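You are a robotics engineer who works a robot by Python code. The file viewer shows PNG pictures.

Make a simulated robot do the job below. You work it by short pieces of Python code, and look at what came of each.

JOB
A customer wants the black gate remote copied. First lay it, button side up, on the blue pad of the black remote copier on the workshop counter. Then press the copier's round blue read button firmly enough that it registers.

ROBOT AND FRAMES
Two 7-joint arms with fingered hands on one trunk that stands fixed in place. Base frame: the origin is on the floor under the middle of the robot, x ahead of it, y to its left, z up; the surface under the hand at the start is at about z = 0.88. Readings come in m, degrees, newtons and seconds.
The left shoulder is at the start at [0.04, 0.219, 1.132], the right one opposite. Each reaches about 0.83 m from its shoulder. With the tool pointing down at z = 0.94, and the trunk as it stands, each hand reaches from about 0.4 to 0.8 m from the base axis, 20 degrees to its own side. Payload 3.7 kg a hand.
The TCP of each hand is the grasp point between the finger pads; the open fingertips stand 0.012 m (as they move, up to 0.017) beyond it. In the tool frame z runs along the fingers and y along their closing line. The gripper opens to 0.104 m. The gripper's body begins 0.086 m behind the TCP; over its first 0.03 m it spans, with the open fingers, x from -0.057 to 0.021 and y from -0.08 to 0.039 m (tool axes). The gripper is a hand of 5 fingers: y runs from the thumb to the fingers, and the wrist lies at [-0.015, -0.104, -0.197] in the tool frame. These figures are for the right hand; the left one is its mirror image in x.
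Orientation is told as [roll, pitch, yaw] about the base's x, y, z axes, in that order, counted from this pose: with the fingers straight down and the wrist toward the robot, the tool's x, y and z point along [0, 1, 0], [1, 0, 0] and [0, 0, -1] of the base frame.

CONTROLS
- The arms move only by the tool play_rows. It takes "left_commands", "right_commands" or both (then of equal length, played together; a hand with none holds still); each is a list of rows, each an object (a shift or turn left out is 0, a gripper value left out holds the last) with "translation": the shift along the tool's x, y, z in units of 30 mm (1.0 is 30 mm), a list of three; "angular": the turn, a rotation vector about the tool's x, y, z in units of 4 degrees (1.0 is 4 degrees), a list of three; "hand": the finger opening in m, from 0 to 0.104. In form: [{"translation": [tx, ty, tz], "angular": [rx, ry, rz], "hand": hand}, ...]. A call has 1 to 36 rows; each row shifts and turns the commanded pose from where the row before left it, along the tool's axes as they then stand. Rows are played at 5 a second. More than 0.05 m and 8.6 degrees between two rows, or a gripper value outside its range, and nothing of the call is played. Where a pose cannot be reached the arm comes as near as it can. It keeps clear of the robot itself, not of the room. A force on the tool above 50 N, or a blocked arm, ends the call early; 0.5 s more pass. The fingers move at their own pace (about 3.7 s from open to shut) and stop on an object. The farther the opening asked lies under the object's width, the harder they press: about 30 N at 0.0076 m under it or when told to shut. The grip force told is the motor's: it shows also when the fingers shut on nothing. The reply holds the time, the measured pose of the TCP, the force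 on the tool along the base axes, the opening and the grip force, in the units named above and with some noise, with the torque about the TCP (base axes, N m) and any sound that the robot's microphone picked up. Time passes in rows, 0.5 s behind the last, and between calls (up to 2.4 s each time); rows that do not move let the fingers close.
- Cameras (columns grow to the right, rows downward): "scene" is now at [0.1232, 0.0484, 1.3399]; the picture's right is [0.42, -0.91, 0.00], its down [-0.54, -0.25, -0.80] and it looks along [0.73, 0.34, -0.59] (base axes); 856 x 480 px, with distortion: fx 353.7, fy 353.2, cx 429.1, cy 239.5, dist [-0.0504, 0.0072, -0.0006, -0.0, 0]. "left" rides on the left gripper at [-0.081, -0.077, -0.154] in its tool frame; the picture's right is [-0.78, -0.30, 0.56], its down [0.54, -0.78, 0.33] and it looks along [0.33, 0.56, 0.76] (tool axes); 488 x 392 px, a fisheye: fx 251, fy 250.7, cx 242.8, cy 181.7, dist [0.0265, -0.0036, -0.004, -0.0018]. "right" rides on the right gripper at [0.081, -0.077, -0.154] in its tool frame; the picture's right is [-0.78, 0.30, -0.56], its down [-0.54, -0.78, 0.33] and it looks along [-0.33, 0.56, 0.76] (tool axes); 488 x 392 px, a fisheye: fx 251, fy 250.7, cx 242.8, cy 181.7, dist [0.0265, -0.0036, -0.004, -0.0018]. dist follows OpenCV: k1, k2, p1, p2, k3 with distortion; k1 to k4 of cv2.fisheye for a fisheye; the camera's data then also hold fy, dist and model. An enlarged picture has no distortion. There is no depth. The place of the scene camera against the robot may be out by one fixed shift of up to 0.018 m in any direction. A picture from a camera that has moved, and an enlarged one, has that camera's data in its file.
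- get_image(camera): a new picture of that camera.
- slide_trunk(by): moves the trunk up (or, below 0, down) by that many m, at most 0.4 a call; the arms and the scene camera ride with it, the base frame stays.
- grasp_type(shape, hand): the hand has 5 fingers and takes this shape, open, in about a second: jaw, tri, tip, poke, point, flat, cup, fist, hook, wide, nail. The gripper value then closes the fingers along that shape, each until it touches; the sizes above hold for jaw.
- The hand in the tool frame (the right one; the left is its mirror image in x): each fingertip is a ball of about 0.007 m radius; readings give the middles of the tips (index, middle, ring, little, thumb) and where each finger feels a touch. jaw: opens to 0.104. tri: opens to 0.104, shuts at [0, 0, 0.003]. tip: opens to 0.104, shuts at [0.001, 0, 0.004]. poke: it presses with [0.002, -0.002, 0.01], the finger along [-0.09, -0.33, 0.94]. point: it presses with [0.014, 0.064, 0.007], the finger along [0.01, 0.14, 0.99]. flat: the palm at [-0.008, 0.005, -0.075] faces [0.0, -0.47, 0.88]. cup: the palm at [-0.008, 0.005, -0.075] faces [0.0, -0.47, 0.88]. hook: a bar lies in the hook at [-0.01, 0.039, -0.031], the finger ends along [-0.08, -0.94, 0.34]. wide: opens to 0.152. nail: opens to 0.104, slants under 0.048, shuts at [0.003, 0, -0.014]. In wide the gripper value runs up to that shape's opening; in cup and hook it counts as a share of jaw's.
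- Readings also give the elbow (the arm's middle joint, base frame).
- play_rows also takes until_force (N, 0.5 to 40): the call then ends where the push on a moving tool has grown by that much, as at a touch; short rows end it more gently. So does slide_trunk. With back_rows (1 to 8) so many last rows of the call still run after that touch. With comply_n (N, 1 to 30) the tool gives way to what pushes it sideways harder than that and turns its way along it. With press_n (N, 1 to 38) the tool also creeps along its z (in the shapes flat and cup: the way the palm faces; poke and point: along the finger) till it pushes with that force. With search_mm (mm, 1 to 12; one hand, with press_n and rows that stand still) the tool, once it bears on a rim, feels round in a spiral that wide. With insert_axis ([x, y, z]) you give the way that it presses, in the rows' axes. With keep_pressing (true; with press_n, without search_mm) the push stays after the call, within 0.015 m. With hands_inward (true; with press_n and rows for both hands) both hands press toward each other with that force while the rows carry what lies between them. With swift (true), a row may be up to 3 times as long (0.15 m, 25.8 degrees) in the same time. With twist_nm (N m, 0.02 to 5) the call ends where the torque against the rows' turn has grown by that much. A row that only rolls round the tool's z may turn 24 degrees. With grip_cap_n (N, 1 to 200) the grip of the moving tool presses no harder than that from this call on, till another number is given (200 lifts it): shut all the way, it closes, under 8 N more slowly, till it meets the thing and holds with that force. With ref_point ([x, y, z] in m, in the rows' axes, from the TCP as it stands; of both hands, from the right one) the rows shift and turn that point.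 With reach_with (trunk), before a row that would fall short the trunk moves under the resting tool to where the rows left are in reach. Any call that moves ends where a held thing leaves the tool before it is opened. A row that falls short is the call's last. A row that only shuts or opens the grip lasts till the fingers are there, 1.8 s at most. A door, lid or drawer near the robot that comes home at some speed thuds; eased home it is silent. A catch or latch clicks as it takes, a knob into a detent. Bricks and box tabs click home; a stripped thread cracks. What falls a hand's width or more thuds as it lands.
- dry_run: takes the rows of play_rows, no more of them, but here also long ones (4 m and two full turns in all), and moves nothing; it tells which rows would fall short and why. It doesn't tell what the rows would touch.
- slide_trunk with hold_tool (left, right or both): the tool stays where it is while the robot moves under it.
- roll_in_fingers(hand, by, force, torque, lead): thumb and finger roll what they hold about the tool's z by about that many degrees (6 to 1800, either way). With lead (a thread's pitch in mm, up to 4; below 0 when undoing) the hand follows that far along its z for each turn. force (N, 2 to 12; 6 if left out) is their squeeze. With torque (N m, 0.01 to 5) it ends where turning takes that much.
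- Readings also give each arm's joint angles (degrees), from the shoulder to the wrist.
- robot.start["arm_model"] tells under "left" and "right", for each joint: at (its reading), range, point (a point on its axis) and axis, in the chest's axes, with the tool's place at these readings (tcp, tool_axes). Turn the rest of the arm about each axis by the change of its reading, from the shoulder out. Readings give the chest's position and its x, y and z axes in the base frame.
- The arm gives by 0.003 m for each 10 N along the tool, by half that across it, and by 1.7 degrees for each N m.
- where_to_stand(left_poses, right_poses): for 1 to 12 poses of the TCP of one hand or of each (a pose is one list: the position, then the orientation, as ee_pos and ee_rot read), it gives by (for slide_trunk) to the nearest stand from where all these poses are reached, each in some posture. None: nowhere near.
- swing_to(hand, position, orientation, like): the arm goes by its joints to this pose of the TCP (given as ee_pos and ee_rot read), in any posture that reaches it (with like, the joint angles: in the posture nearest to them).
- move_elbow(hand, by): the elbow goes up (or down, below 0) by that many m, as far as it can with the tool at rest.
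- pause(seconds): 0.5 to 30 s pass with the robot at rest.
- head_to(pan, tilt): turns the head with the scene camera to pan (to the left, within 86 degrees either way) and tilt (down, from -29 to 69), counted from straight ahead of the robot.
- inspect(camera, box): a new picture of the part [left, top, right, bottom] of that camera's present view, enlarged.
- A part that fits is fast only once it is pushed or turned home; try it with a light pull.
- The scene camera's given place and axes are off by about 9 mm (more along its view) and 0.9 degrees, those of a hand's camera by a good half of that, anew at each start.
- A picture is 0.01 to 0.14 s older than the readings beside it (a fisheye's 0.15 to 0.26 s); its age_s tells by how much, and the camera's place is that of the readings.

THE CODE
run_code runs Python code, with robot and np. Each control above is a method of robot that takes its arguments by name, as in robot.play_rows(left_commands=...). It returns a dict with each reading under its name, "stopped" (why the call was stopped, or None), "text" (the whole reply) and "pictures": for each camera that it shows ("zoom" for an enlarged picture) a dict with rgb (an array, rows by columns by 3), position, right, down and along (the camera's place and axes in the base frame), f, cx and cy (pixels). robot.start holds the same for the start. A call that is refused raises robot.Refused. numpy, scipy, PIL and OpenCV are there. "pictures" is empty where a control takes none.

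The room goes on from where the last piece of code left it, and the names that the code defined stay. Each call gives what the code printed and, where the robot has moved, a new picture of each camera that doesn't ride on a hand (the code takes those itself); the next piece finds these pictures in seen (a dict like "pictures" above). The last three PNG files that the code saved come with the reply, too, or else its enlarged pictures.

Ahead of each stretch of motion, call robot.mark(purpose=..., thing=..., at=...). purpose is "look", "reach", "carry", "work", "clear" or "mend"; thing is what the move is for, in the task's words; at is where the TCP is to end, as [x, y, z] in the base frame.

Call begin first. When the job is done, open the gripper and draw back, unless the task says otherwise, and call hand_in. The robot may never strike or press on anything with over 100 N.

Request:
begin()

```text
The code runs in /workdir/runs/start0.
t: 0.0
left_ee_pos: [0.4103, 0.2098, 1.2439]
left_ee_rot: [-0.1, 0.1, 0.1]
left_wrist_force: [0.3, 0.0, 0.0]
left_torque: [0.0, -0.01, 0.02]
left_opening: 0.1035
left_grasp_force: 0.0
left_shape: jaw
left_fingertips: [[-0.0058, 0.0584, 0.0027], [0.0111, 0.0591, 0.0042], [0.0276, 0.0597, -0.0004], [0.043, 0.0575, -0.0187], [0.0007, -0.059, 0.0016]]
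left_joint angles: [128.7, 49.1, -75.7, 104.1, 95.1, -104.8, 55.9]
left_elbow: [0.2122, 0.4447, 1.2761]
right_ee_pos: [0.3566, -0.0624, 1.207]
right_ee_rot: [0.0, 0.1, 0.0]
right_wrist_force: [0.8, 0.3, -0.5]
right_torque: [-0.02, 0.01, 0.02]
right_opening: 0.1036
right_grasp_force: 0.0
right_shape: jaw
right_fingertips: [[0.0057, 0.0578, 0.0032], [-0.0108, 0.0592, 0.0033], [-0.0285, 0.0592, -0.0006], [-0.0426, 0.0567, -0.0189], [-0.0001, -0.0596, 0.0013]]
right_joint angles: [141.3, 31.0, -88.7, 112.7, -75.3, 93.2, -97.8]
right_elbow: [0.2179, -0.3663, 1.3477]
trunk travel left (down, up): [-0.369, 0.102]
chest position: [0.0022, 0.0008, 1.1315]
chest axes: [[1.0, 0.0, -0.0012], [0.0, 1.0, -0.0007], [0.0012, 0.0007, 1.0]]
head pan, tilt: [25.1, 36.3]
at 0 s; pictures: scene
```

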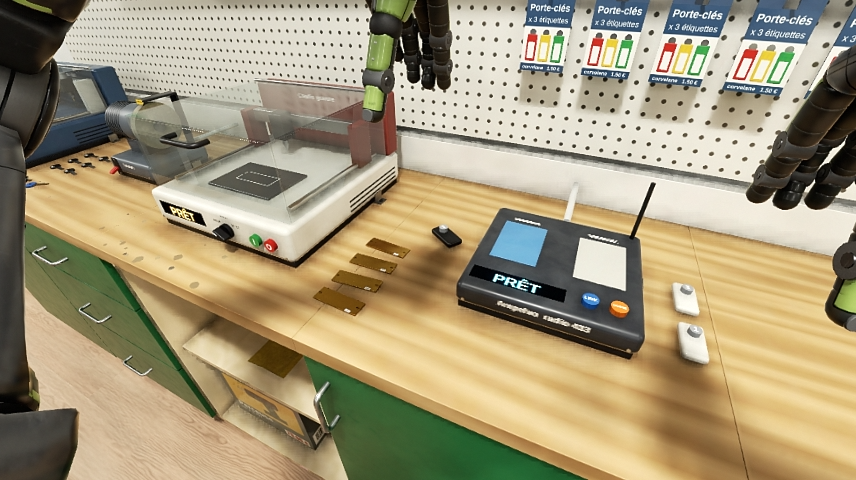

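```python
from PIL import Image
import json
print(robot.start.keys())
print({k:v for k,v in robot.start['pictures']['scene'].items() if k!='rgb'})
print(robot.start['arm_model'])
def save(p,name,s=1):
    im=Image.fromarray(p['rgb'])
    if s!=1: im=im.resize((int(im.width*s),int(im.height*s)),Image.LANCZOS)
    im.save(name)
z1=robot.inspect(camera='scene',box=[410,205,490,265])
print(z1['text'])
z1=z1['pictures']['zoom'];print({k:v for k,v in z1.items() if k!='rgb'},z1['rgb'].shape)
save(z1,'z1.png')
z2=robot.inspect(camera='scene',box=[440,170,680,370])['pictures']['zoom']
save(z2,'z2.png')
l0=robot.get_image(camera='left')['pictures']['left']
print({k:v for k,v in l0.items() if k!='rgb'})
save(l0,'l0.png',2)
```

```text
dict_keys(['stopped', 'text', 't', 'left_ee_pos', 'left_ee_rot', 'left_wrist_force', 'left_torque', 'left_opening', 'left_grasp_force', 'left_shape', 'left_fingertips', 'left_joint angles', 'left_elbow', 'right_ee_pos', 'right_ee_rot', 'right_wrist_force', 'right_torque', 'right_opening', 'right_grasp_force', 'right_shape', 'right_fingertips', 'right_joint angles', 'right_elbow', 'trunk travel left (down, up)', 'chest position', 'chest axes', 'head pan, tilt', 'pictures', 'arm_model'])
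{'position': array([0.1232, 0.0484, 1.3399]), 'right': array([ 4.237e-01, -9.058e-01,  1.000e-04]), 'down': array([-0.5375, -0.2515, -0.8049]), 'along': array([ 0.729 ,  0.341 , -0.5935]), 'f': 353.7, 'cx': 429.1, 'cy': 239.5, 'fy': 353.2, 'dist': array([-0.0504,  0.0072, -0.0006, -0.    ,  0.    ]), 'model': 'radial', 'age_s': 0.023}
{'left': {'at': [128.71, 49.12, -75.67, 104.13, 95.05, -104.83, 55.91], 'range': [[-66.0, 170.0], [-23.0, 147.0], [-147.0, 147.0], [2.0, 144.0], [-164.0, 164.0], [-115.0, 115.0], [-172.0, 172.0]], 'point': [[0.0386, 0.1499, 0.0007], [0.0386, 0.2184, 0.0008], [0.0872, 0.2903, 0.0398], [0.2088, 0.4454, 0.144], [0.2468, 0.3821, 0.2049], [0.3024, 0.2228, 0.3107], [0.3355, 0.2228, 0.2668]], 'axis': [[0.0, -1.0, -0.0007], [-0.6263, -0.0005, 0.7796], [-0.5102, -0.7559, -0.4104], [0.7527, -0.1616, -0.6382], [-0.2789, 0.7998, -0.5315], [-0.6603, -0.5616, -0.4986], [-0.6026, 0.0001, 0.798]], 'slides': [False, False, False, False, False, False, False], 'tcp': [0.407, 0.2078, 0.1136], 'tool_axes': [[-0.001, 1.0, -0.0009], [1.0, 0.001, 0.001], [0.001, -0.0009, -1.0]]}, 'right': {'at': [141.35, 31.04, -88.72, 112.72, -75.3, 93.19, -97.77], 'range': [[-66.0, 170.0], [-23.0, 147.0], [-147.0, 147.0], [2.0, 144.0], [-164.0, 164.0], [-115.0, 115.0], [-172.0, 172.0]], 'point': [[0.0386, -0.1514, 0.0005], [0.0386, -0.2199, 0.0005], [0.0895, -0.269, 0.0642], [0.2142, -0.3665, 0.2212], [0.2334, -0.2767, 0.2486], [0.2481, -0.0798, 0.2738], [0.2813, -0.0797, 0.2299]], 'axis': [[0.0, -1.0, -0.0007], [0.7817, 0.0004, -0.6237], [0.5343, -0.5161, 0.6694], [-0.7887, -0.0195, 0.6145], [0.0741, 0.9892, 0.1265], [-0.7905, 0.1356, -0.5972], [0.6028, 0.0007, -0.7979]], 'slides': [False, False, False, False, False, False, False], 'tcp': [0.3528, -0.0646, 0.0767], 'tool_axes':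 [[0.0, 1.0, 0.0008], [1.0, 0.0, 0.0013], [0.0013, 0.0008, -1.0]]}}
7.95 times; it has an f, cx and cy of its own
{'position': array([0.1232, 0.0484, 1.3399]), 'right': array([ 4.237e-01, -9.058e-01,  1.000e-04]), 'down': array([-0.5375, -0.2515, -0.8049]), 'along': array([ 0.729 ,  0.341 , -0.5935]), 'f': 2812.7, 'cx': 261.1, 'cy': 275.3, 'age_s': 0.023} (479, 856, 3)
{'position': array([0.3323, 0.1275, 1.3972]), 'right': array([-0.296 , -0.7777, -0.5546]), 'down': array([-0.7777,  0.5334, -0.3329]), 'along': array([ 0.5547,  0.3326, -0.7627]), 'f': 251.0, 'cx': 242.8, 'cy': 181.7, 'fy': 250.7, 'dist': array([ 0.0265, -0.0036, -0.004 , -0.0018]), 'model': 'fisheye', 'age_s': 0.205}
at 0 s; pictures: z1.png, z2.png, l0.png
```

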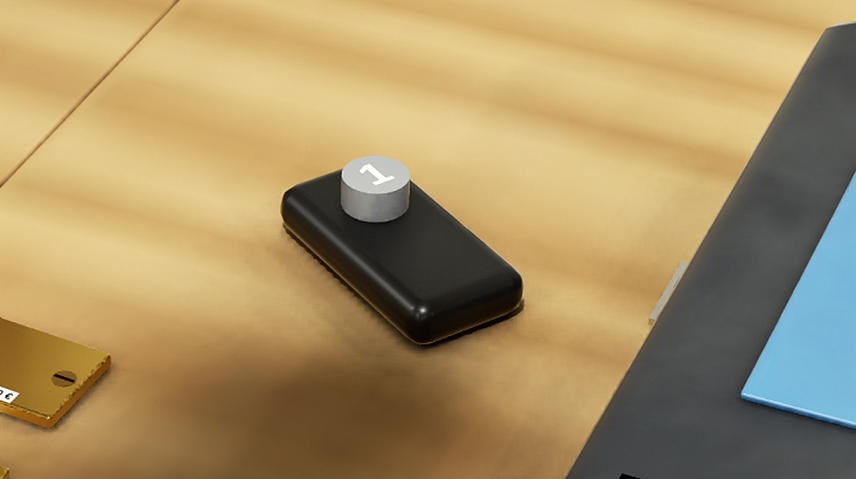

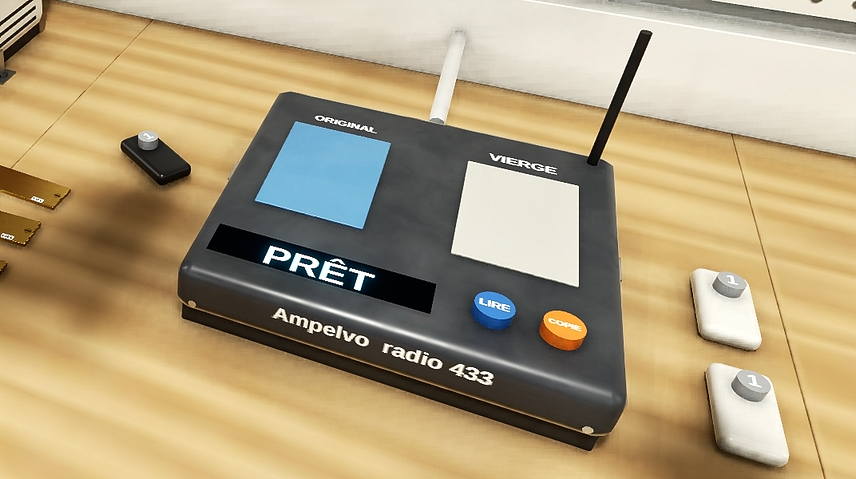

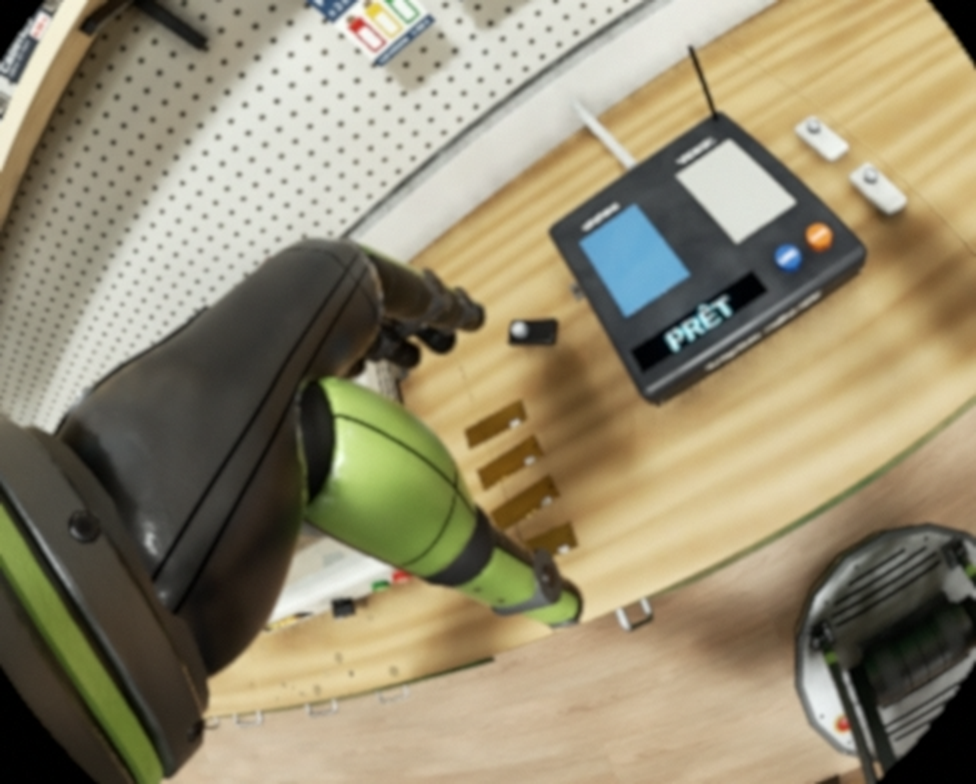

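```python
r0=robot.get_image(camera='right')['pictures']['right']
print({k:v for k,v in r0.items() if k!='rgb'})
save(r0,'r0.png',2)
zl=robot.inspect(camera='left',box=[235,40,445,210])['pictures']['zoom']
print({k:v for k,v in zl.items() if k!='rgb'},zl['rgb'].shape)
save(zl,'zl.png',2)
print({k:v for k,v in z2.items() if k!='rgb'},z2['rgb'].shape)
s0=robot.get_image(camera='scene')['pictures']['scene']
save(s0,'s0.png',2)
```

```text
{'position': array([0.28  , 0.0184, 1.3617]), 'right': array([ 0.2966, -0.7764,  0.5561]), 'down': array([-0.7778, -0.5342, -0.3311]), 'along': array([ 0.5541, -0.3343, -0.7624]), 'f': 251.0, 'cx': 242.8, 'cy': 181.7, 'fy': 250.7, 'dist': array([ 0.0265, -0.0036, -0.004 , -0.0018]), 'model': 'fisheye', 'age_s': 0.194}
{'position': array([0.3323, 0.1275, 1.3972]), 'right': array([-0.296 , -0.7777, -0.5546]), 'down': array([-0.7777,  0.5334, -0.3329]), 'along': array([ 0.5547,  0.3326, -0.7627]), 'f': 399.1, 'cx': 13.6, 'cy': 381.5, 'age_s': 0.205} (488, 488, 3)
{'position': array([0.1232, 0.0484, 1.3399]), 'right': array([ 4.237e-01, -9.058e-01,  1.000e-04]), 'down': array([-0.5375, -0.2515, -0.8049]), 'along': array([ 0.729 ,  0.341 , -0.5935]), 'f': 820.8, 'cx': 114.6, 'cy': 165.5, 'age_s': 0.023} (479, 856, 3)
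at 0 s; pictures: r0.png, zl.png, s0.png
```

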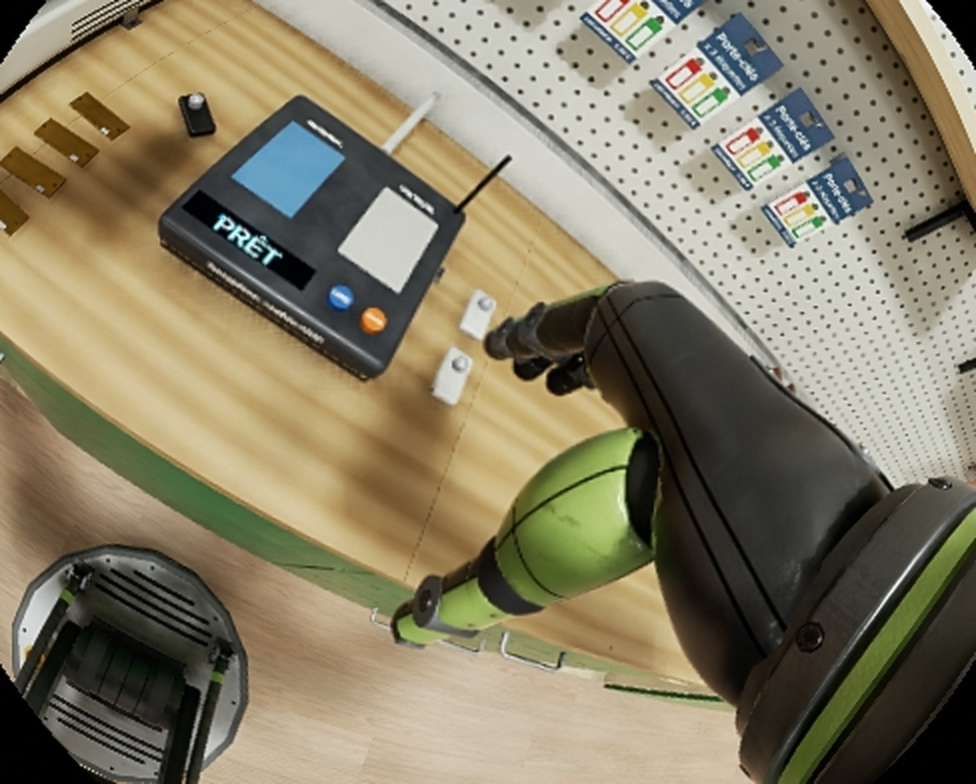

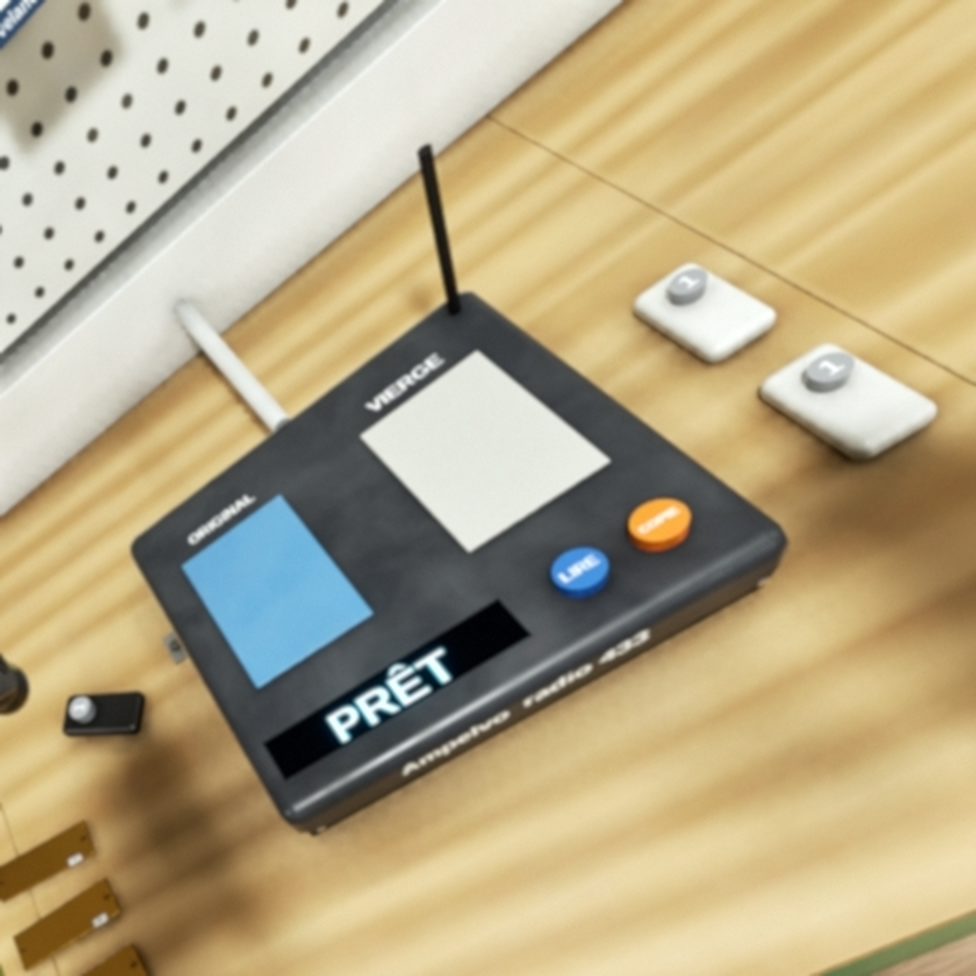

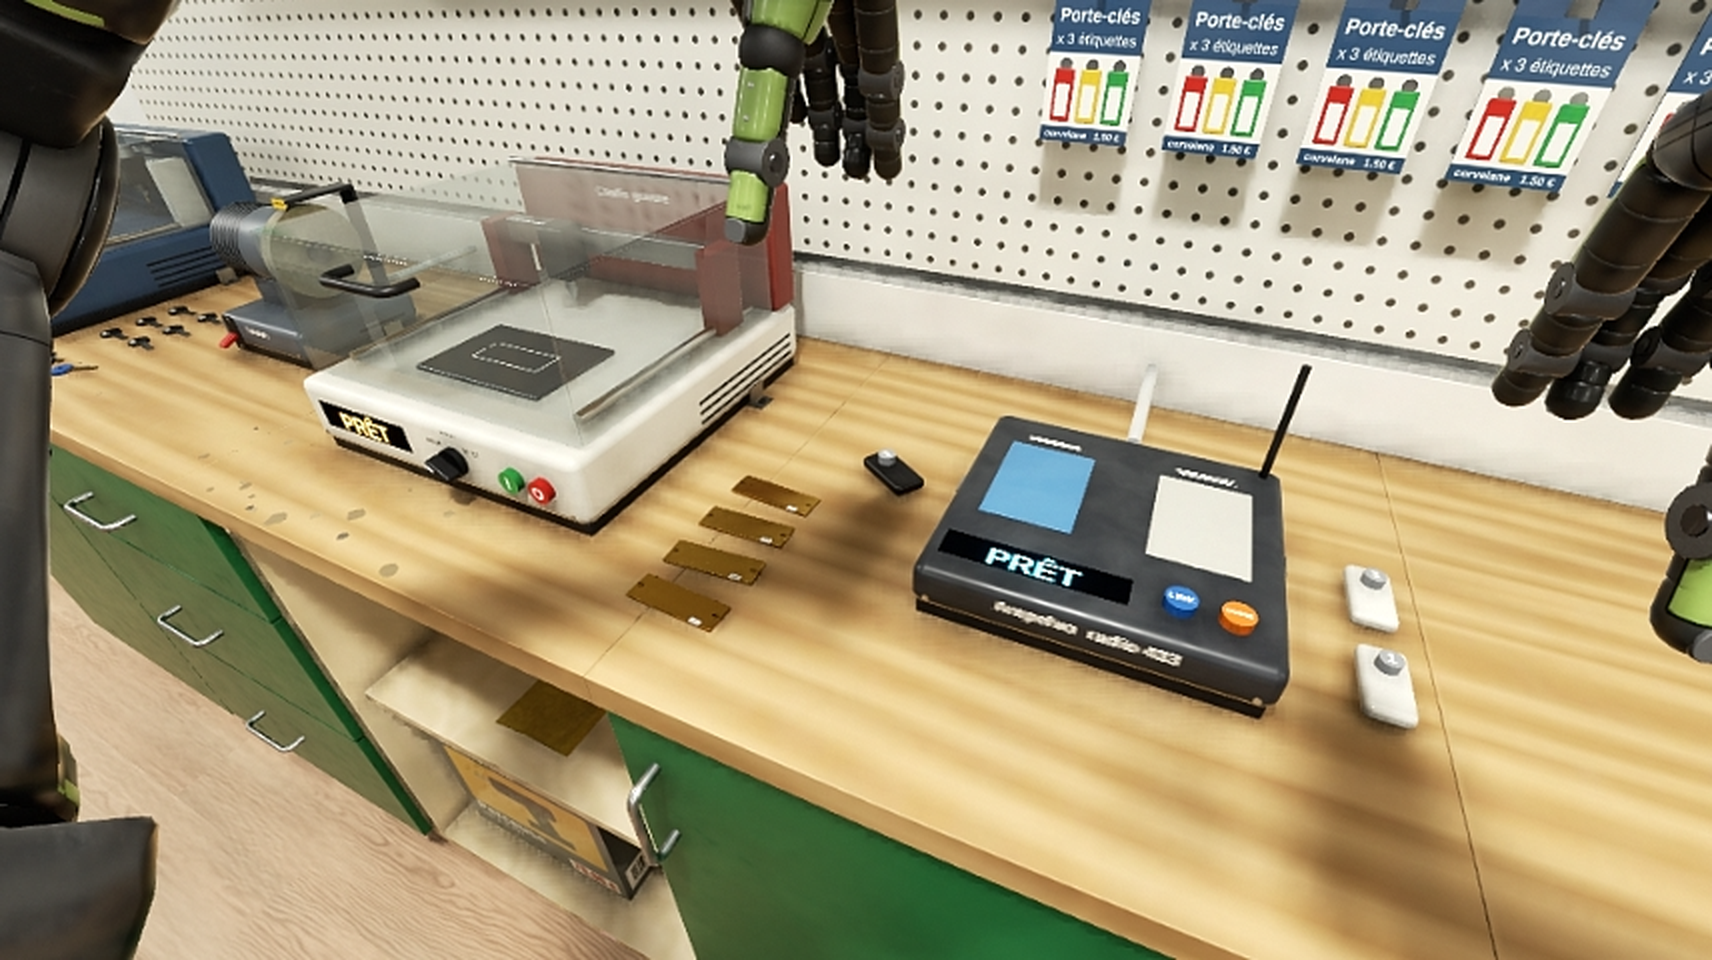

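```python
import cv2
from scipy.spatial.transform import Rotation as Rot
from scipy.optimize import least_squares
def camR(p): return np.stack([p['right'],p['down'],p['along']],1)
def ray_c(p,u,v):
    f=p['f'];fy=p.get('fy',f)
    K=np.array([[f,0,p['cx']],[0,fy,p['cy']],[0,0,1.]])
    pt=np.array([[[u,v]]],float)
    if 'dist' in p and p.get('model')=='fisheye':
        x=cv2.fisheye.undistortPoints(pt,K,np.array(p['dist']))[0,0]
    elif 'dist' in p:
        x=cv2.undistortPoints(pt,K,np.array(p['dist']))[0,0]
    else: x=np.array([(u-p['cx'])/f,(v-p['cy'])/fy])
    d=np.array([x[0],x[1],1.]);return d/np.linalg.norm(d)
def ray(p,u,v): return np.array(p['position']),camR(p)@ray_c(p,u,v)
def onz(p,u,v,z):
    o,d=ray(p,u,v);return o+d*(z-o[2])/d[2]
def tri(rs):
    A=np.zeros((3,3));b=np.zeros(3)
    for o,d in rs:
        d=d/np.linalg.norm(d);M=np.eye(3)-np.outer(d,d);A+=M;b+=M@o
    X=np.linalg.solve(A,b)
    return X,[round(float(np.linalg.norm(np.cross(X-o,d))),4) for o,d in rs]
def zoom(cam,box): return robot.inspect(camera=cam,box=box)['pictures']['zoom']
zr=zoom('right',[75,35,255,205]);save(zr,'zr.png',2)
zr2=zoom('right',[0,20,130,130]);save(zr2,'zr2.png',2)
zl2=zoom('left',[215,145,315,285]);save(zl2,'zl2.png',2)
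np.set_printoptions(precision=4,suppress=True)
print(tri([ray(z2,494,305),ray(zl,580/2,569/2),ray(r0,341/2,297/2)]))
print(tri([ray(z1,376,174),ray(zl,81/2,708/2),ray(r0,196/2,98/2)]))
```

```text
(array([ 0.5371, -0.0034,  0.9772]), [0.008, 0.0067, 0.0106])
(array([0.672 , 0.274 , 0.9369]), [0.0019, 0.0078, 0.0077])
at 0 s; pictures: zr.png, zr2.png, zl2.png
```

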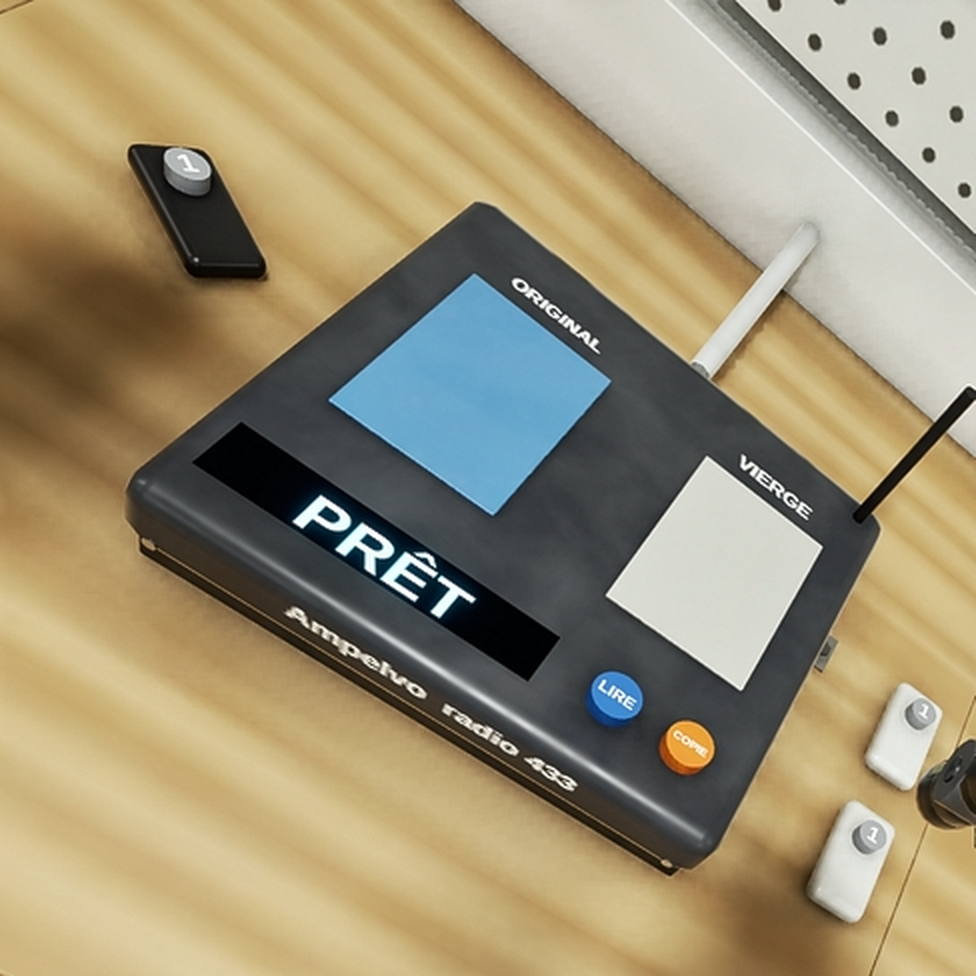

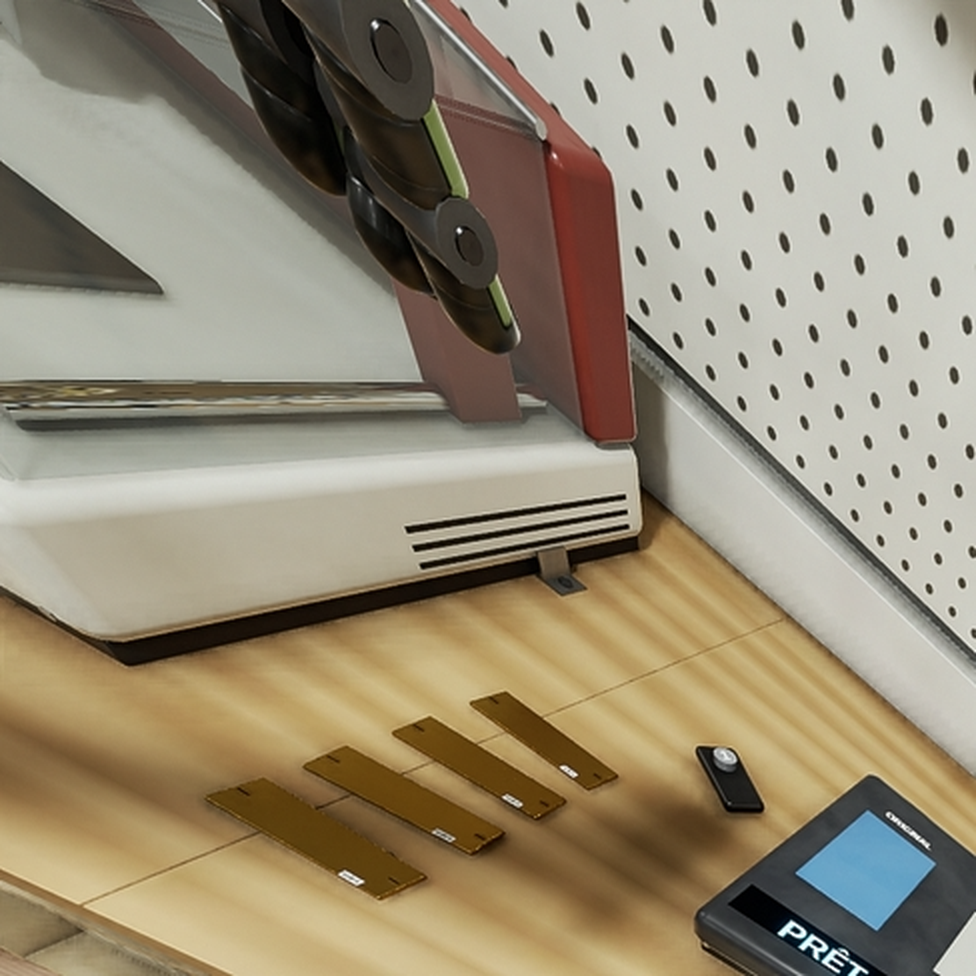

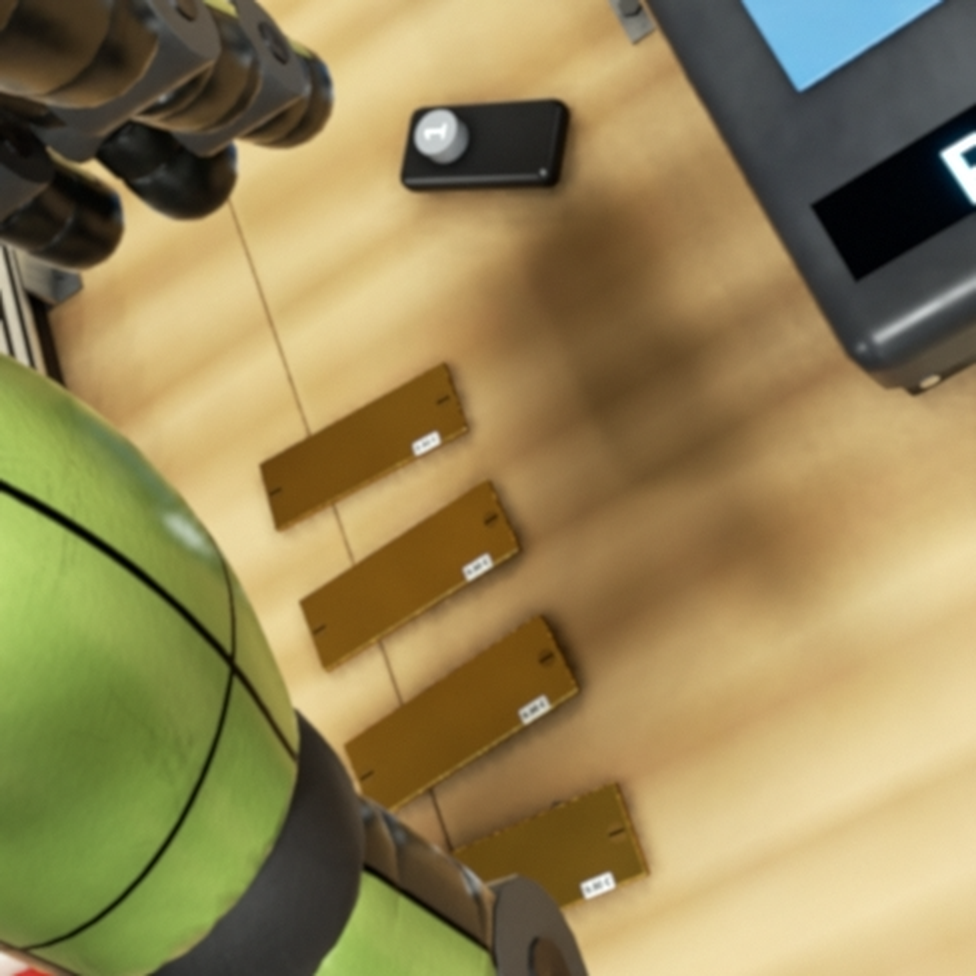

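```python
z3=zoom('scene',[295,215,470,325]);save(z3,'z3.png',2)
z4=zoom('scene',[455,200,720,370]);save(z4,'z4.png',2)
z5=zoom('scene',[510,0,830,110]);save(z5,'z5.png',2)
```

```text
at 0 s; pictures: z3.png, z4.png, z5.png
```

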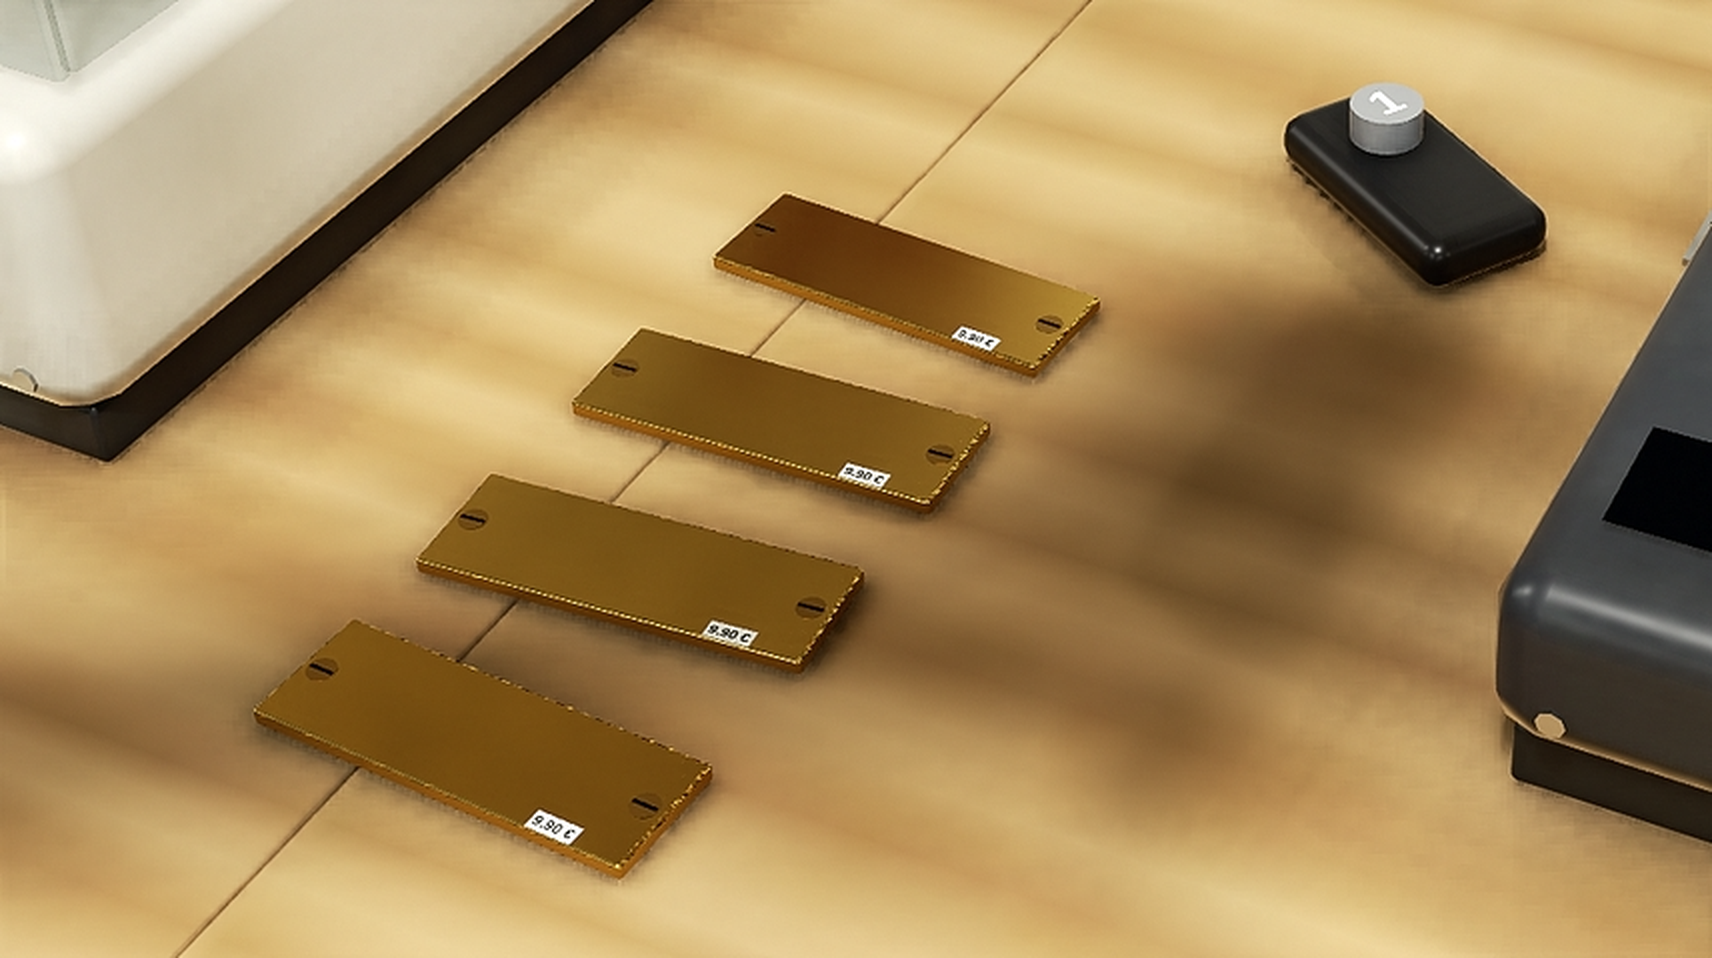

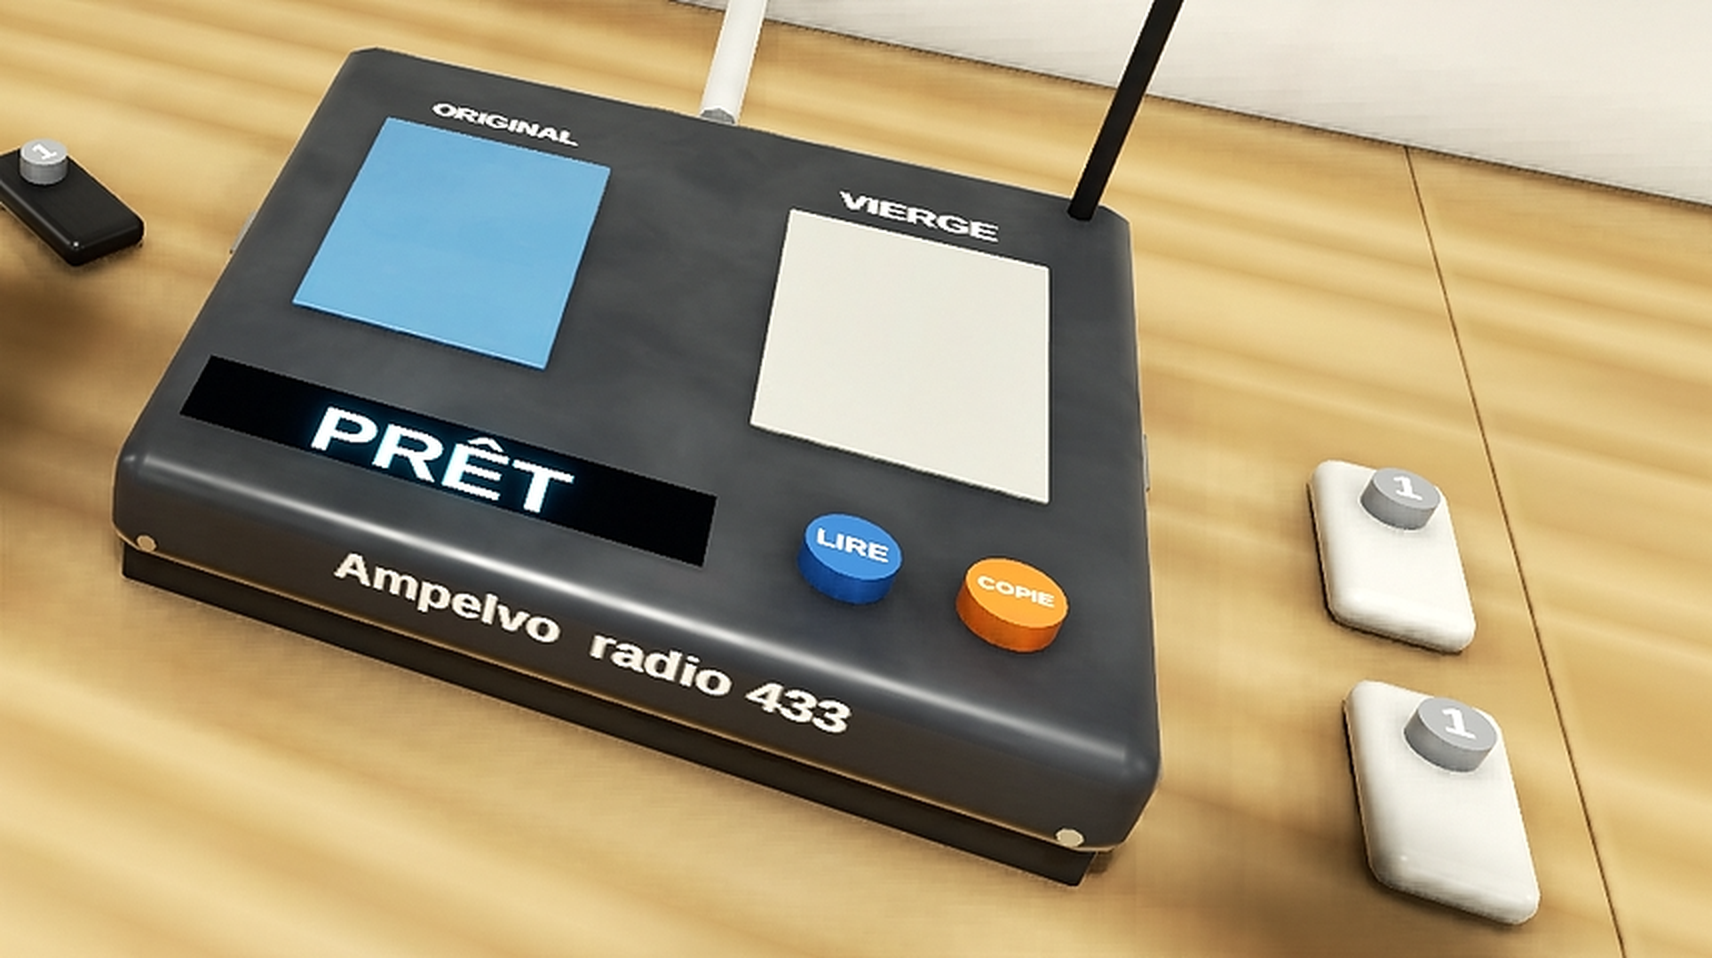

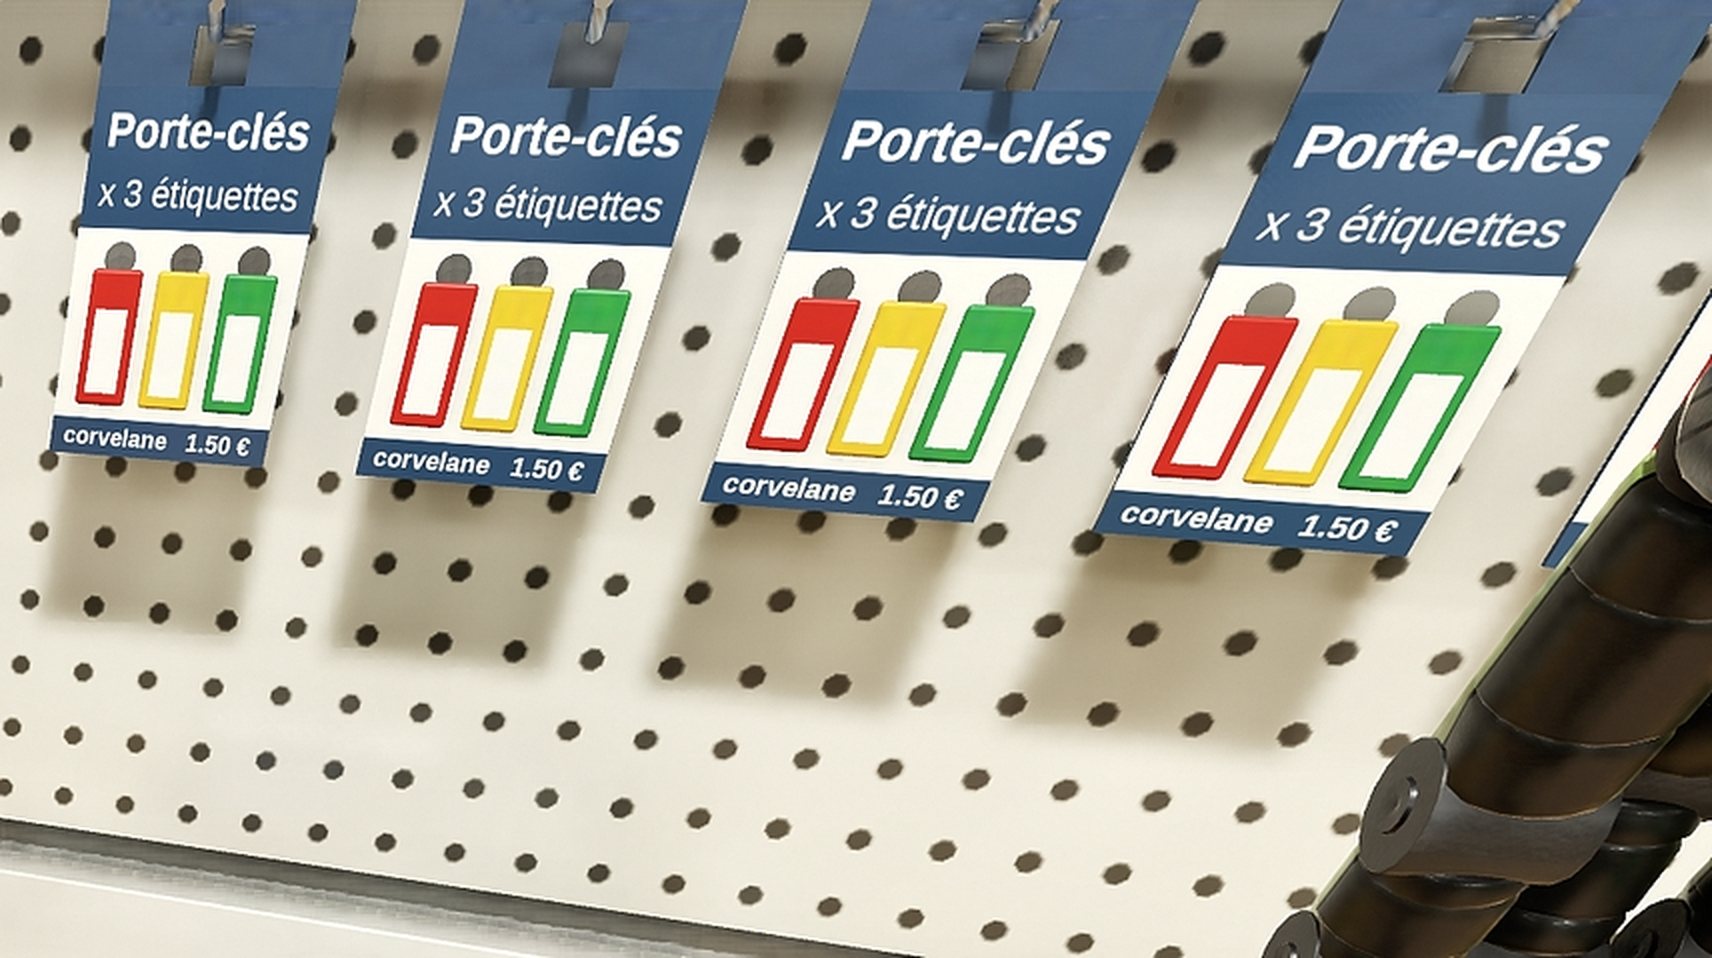

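```python
zr3=zoom('right',[285,0,440,130]);save(zr3,'zr3.png',2)
zl3=zoom('left',[150,0,230,50]);save(zl3,'zl3.png',2)
```

```text
at 0 s; pictures: zr3.png, zl3.png
```

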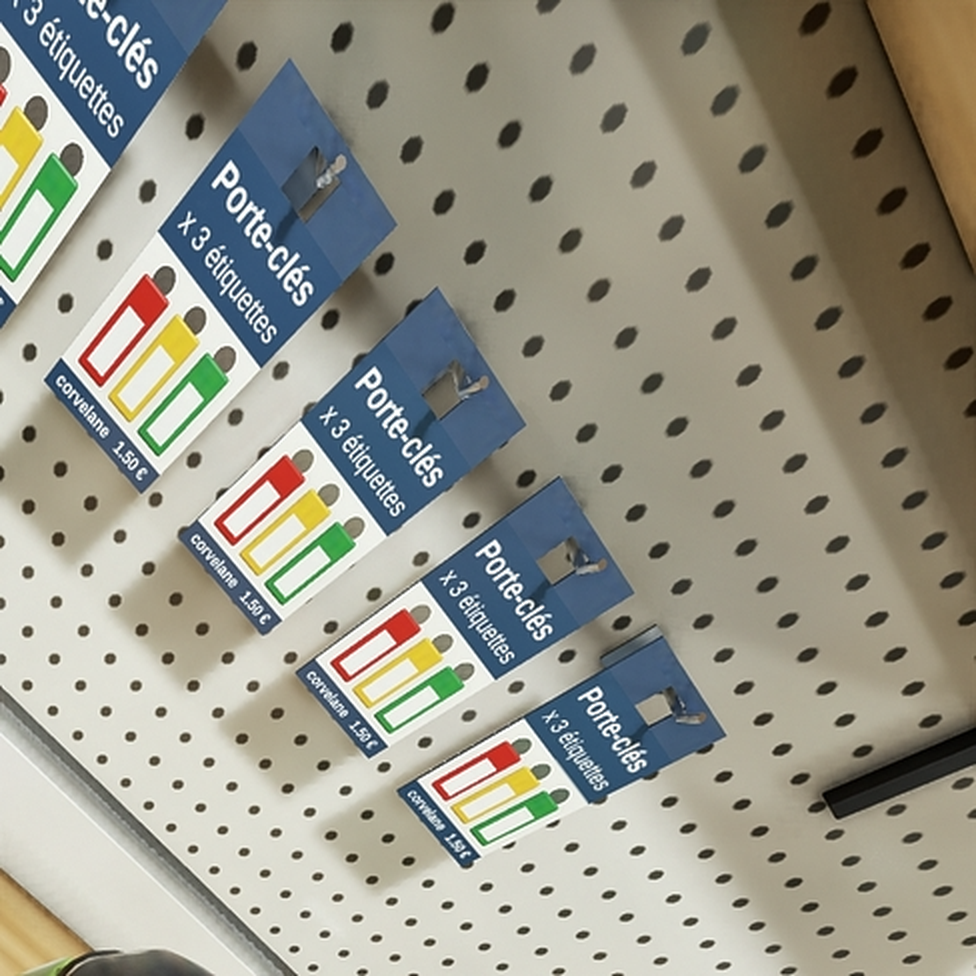

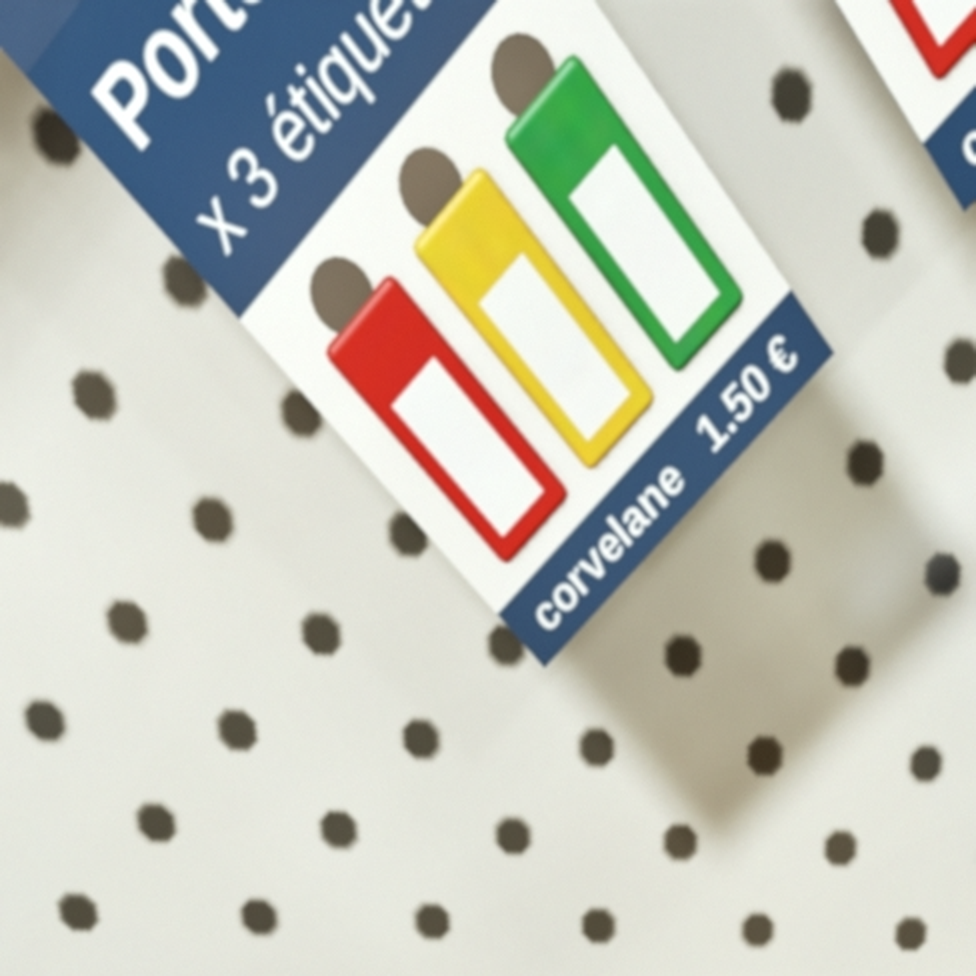

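```python
OBS=[] # (name, camkey, pic, u, v)
def add(cam,p,d,s=2):
    for n,(u,v) in d.items(): OBS.append((n,cam,p,(u+.5)/s-.5,(v+.5)/s-.5))
add('s',z4,dict(bFL=(388,118),bFR=(610,167),bNR=(545,366),bNL=(293,301),wFL=(791,209),wFR=(1049,268),wNR=(1048,501),wNL=(751,423),
  dFL=(211,355),dFR=(717,495),dNR=(702,567),dNL=(180,414),lire=(853,547),copie=(1016,592),w1=(1406,488),w2=(1458,723),scL=(146,543),scR=(1070,837),seamR=(1407,147)))
add('s',z3,dict(rb=(1387,103),p1R=(1049,323),p2R=(940,454),p3R=(810,607),p4R=(645,805),p1L=(765,228),p2L=(624,368),p3L=(473,518),p4L=(321,669),eng=(108,460)))
add('s',z2,dict(ant=(646,32)),1)
add('s',z5,dict(c1L=(49,451),c1R=(263,467),c2L=(356,474),c2R=(596,493),c3L=(701,501),c3R=(974,522),c4L=(1094,531),c4R=(1408,556),c5L=(1541,567)))
add('l',zl,dict(bFL=(182,567),bFR=(281,494),bNR=(374,612),bNL=(258,689),wFL=(360,436),wFR=(477,350),wNR=(611,460),wNL=(469,552),
  dFL=(264,745),dFR=(499,599),dNR=(531,634),dNL=(286,780),lire=(580,569),copie=(660,520),w1=(688,283),w2=(831,368),ant=(425,148),seamR=(488,117)))
add('l',zl2,dict(rb=(436,132),p1R=(443,400),p2R=(490,519),p3R=(546,657),p4R=(617,832),p1L=(275,491),p2L=(319,629),p3L=(366,776),scL=(930,380)))
add('l',zl3,dict(c1L=(544,667),c1R=(834,352),c2L=(965,212)))
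add('r',zr,dict(bFL=(473,274),bFR=(611,381),bNR=(495,514),bNL=(329,400),wFL=(708,457),wFR=(822,547),wNR=(741,690),wNL=(606,596),
  dFL=(240,422),dFR=(560,637),dNR=(530,682),dNL=(192,462),lire=(617,695),copie=(690,744),w1=(924,711),w2=(873,835),scL=(149,544),scR=(667,863),rb=(187,163),ant=(973,391)))
add('r',zr2,dict(p1R=(597,776),p2R=(544,803),p3R=(480,837),p4R=(393,880),p1L=(494,701),p2L=(419,728),p3L=(333,758),p4L=(242,792),eng=(128,666)))
cr=[(44,380),(142,493),(178,535),(264,635),(296,672),(371,758),(397,792),(466,868)]
for n,(u,v) in dict(c2L=(356,474),c3L=(701,501),c4L=(1094,531),c1L=(49,451)).items():
    print(n,tri([ray(z5,u/2,v/2),ray(zr3,22,190)]))
```

```text
c2L (array([0.3221, 0.0375, 1.3264]), [0.031, 0.031])
c3L (array([ 0.7153, -0.007 ,  1.2342]), [0.0017, 0.0017])
c4L (array([0.359 , 0.0026, 1.3179]), [0.0228, 0.0228])
c1L (array([0.1437, 0.0382, 1.3683]), [0.0342, 0.0342])
at 0 s; pictures: none, as the robot has not moved
```

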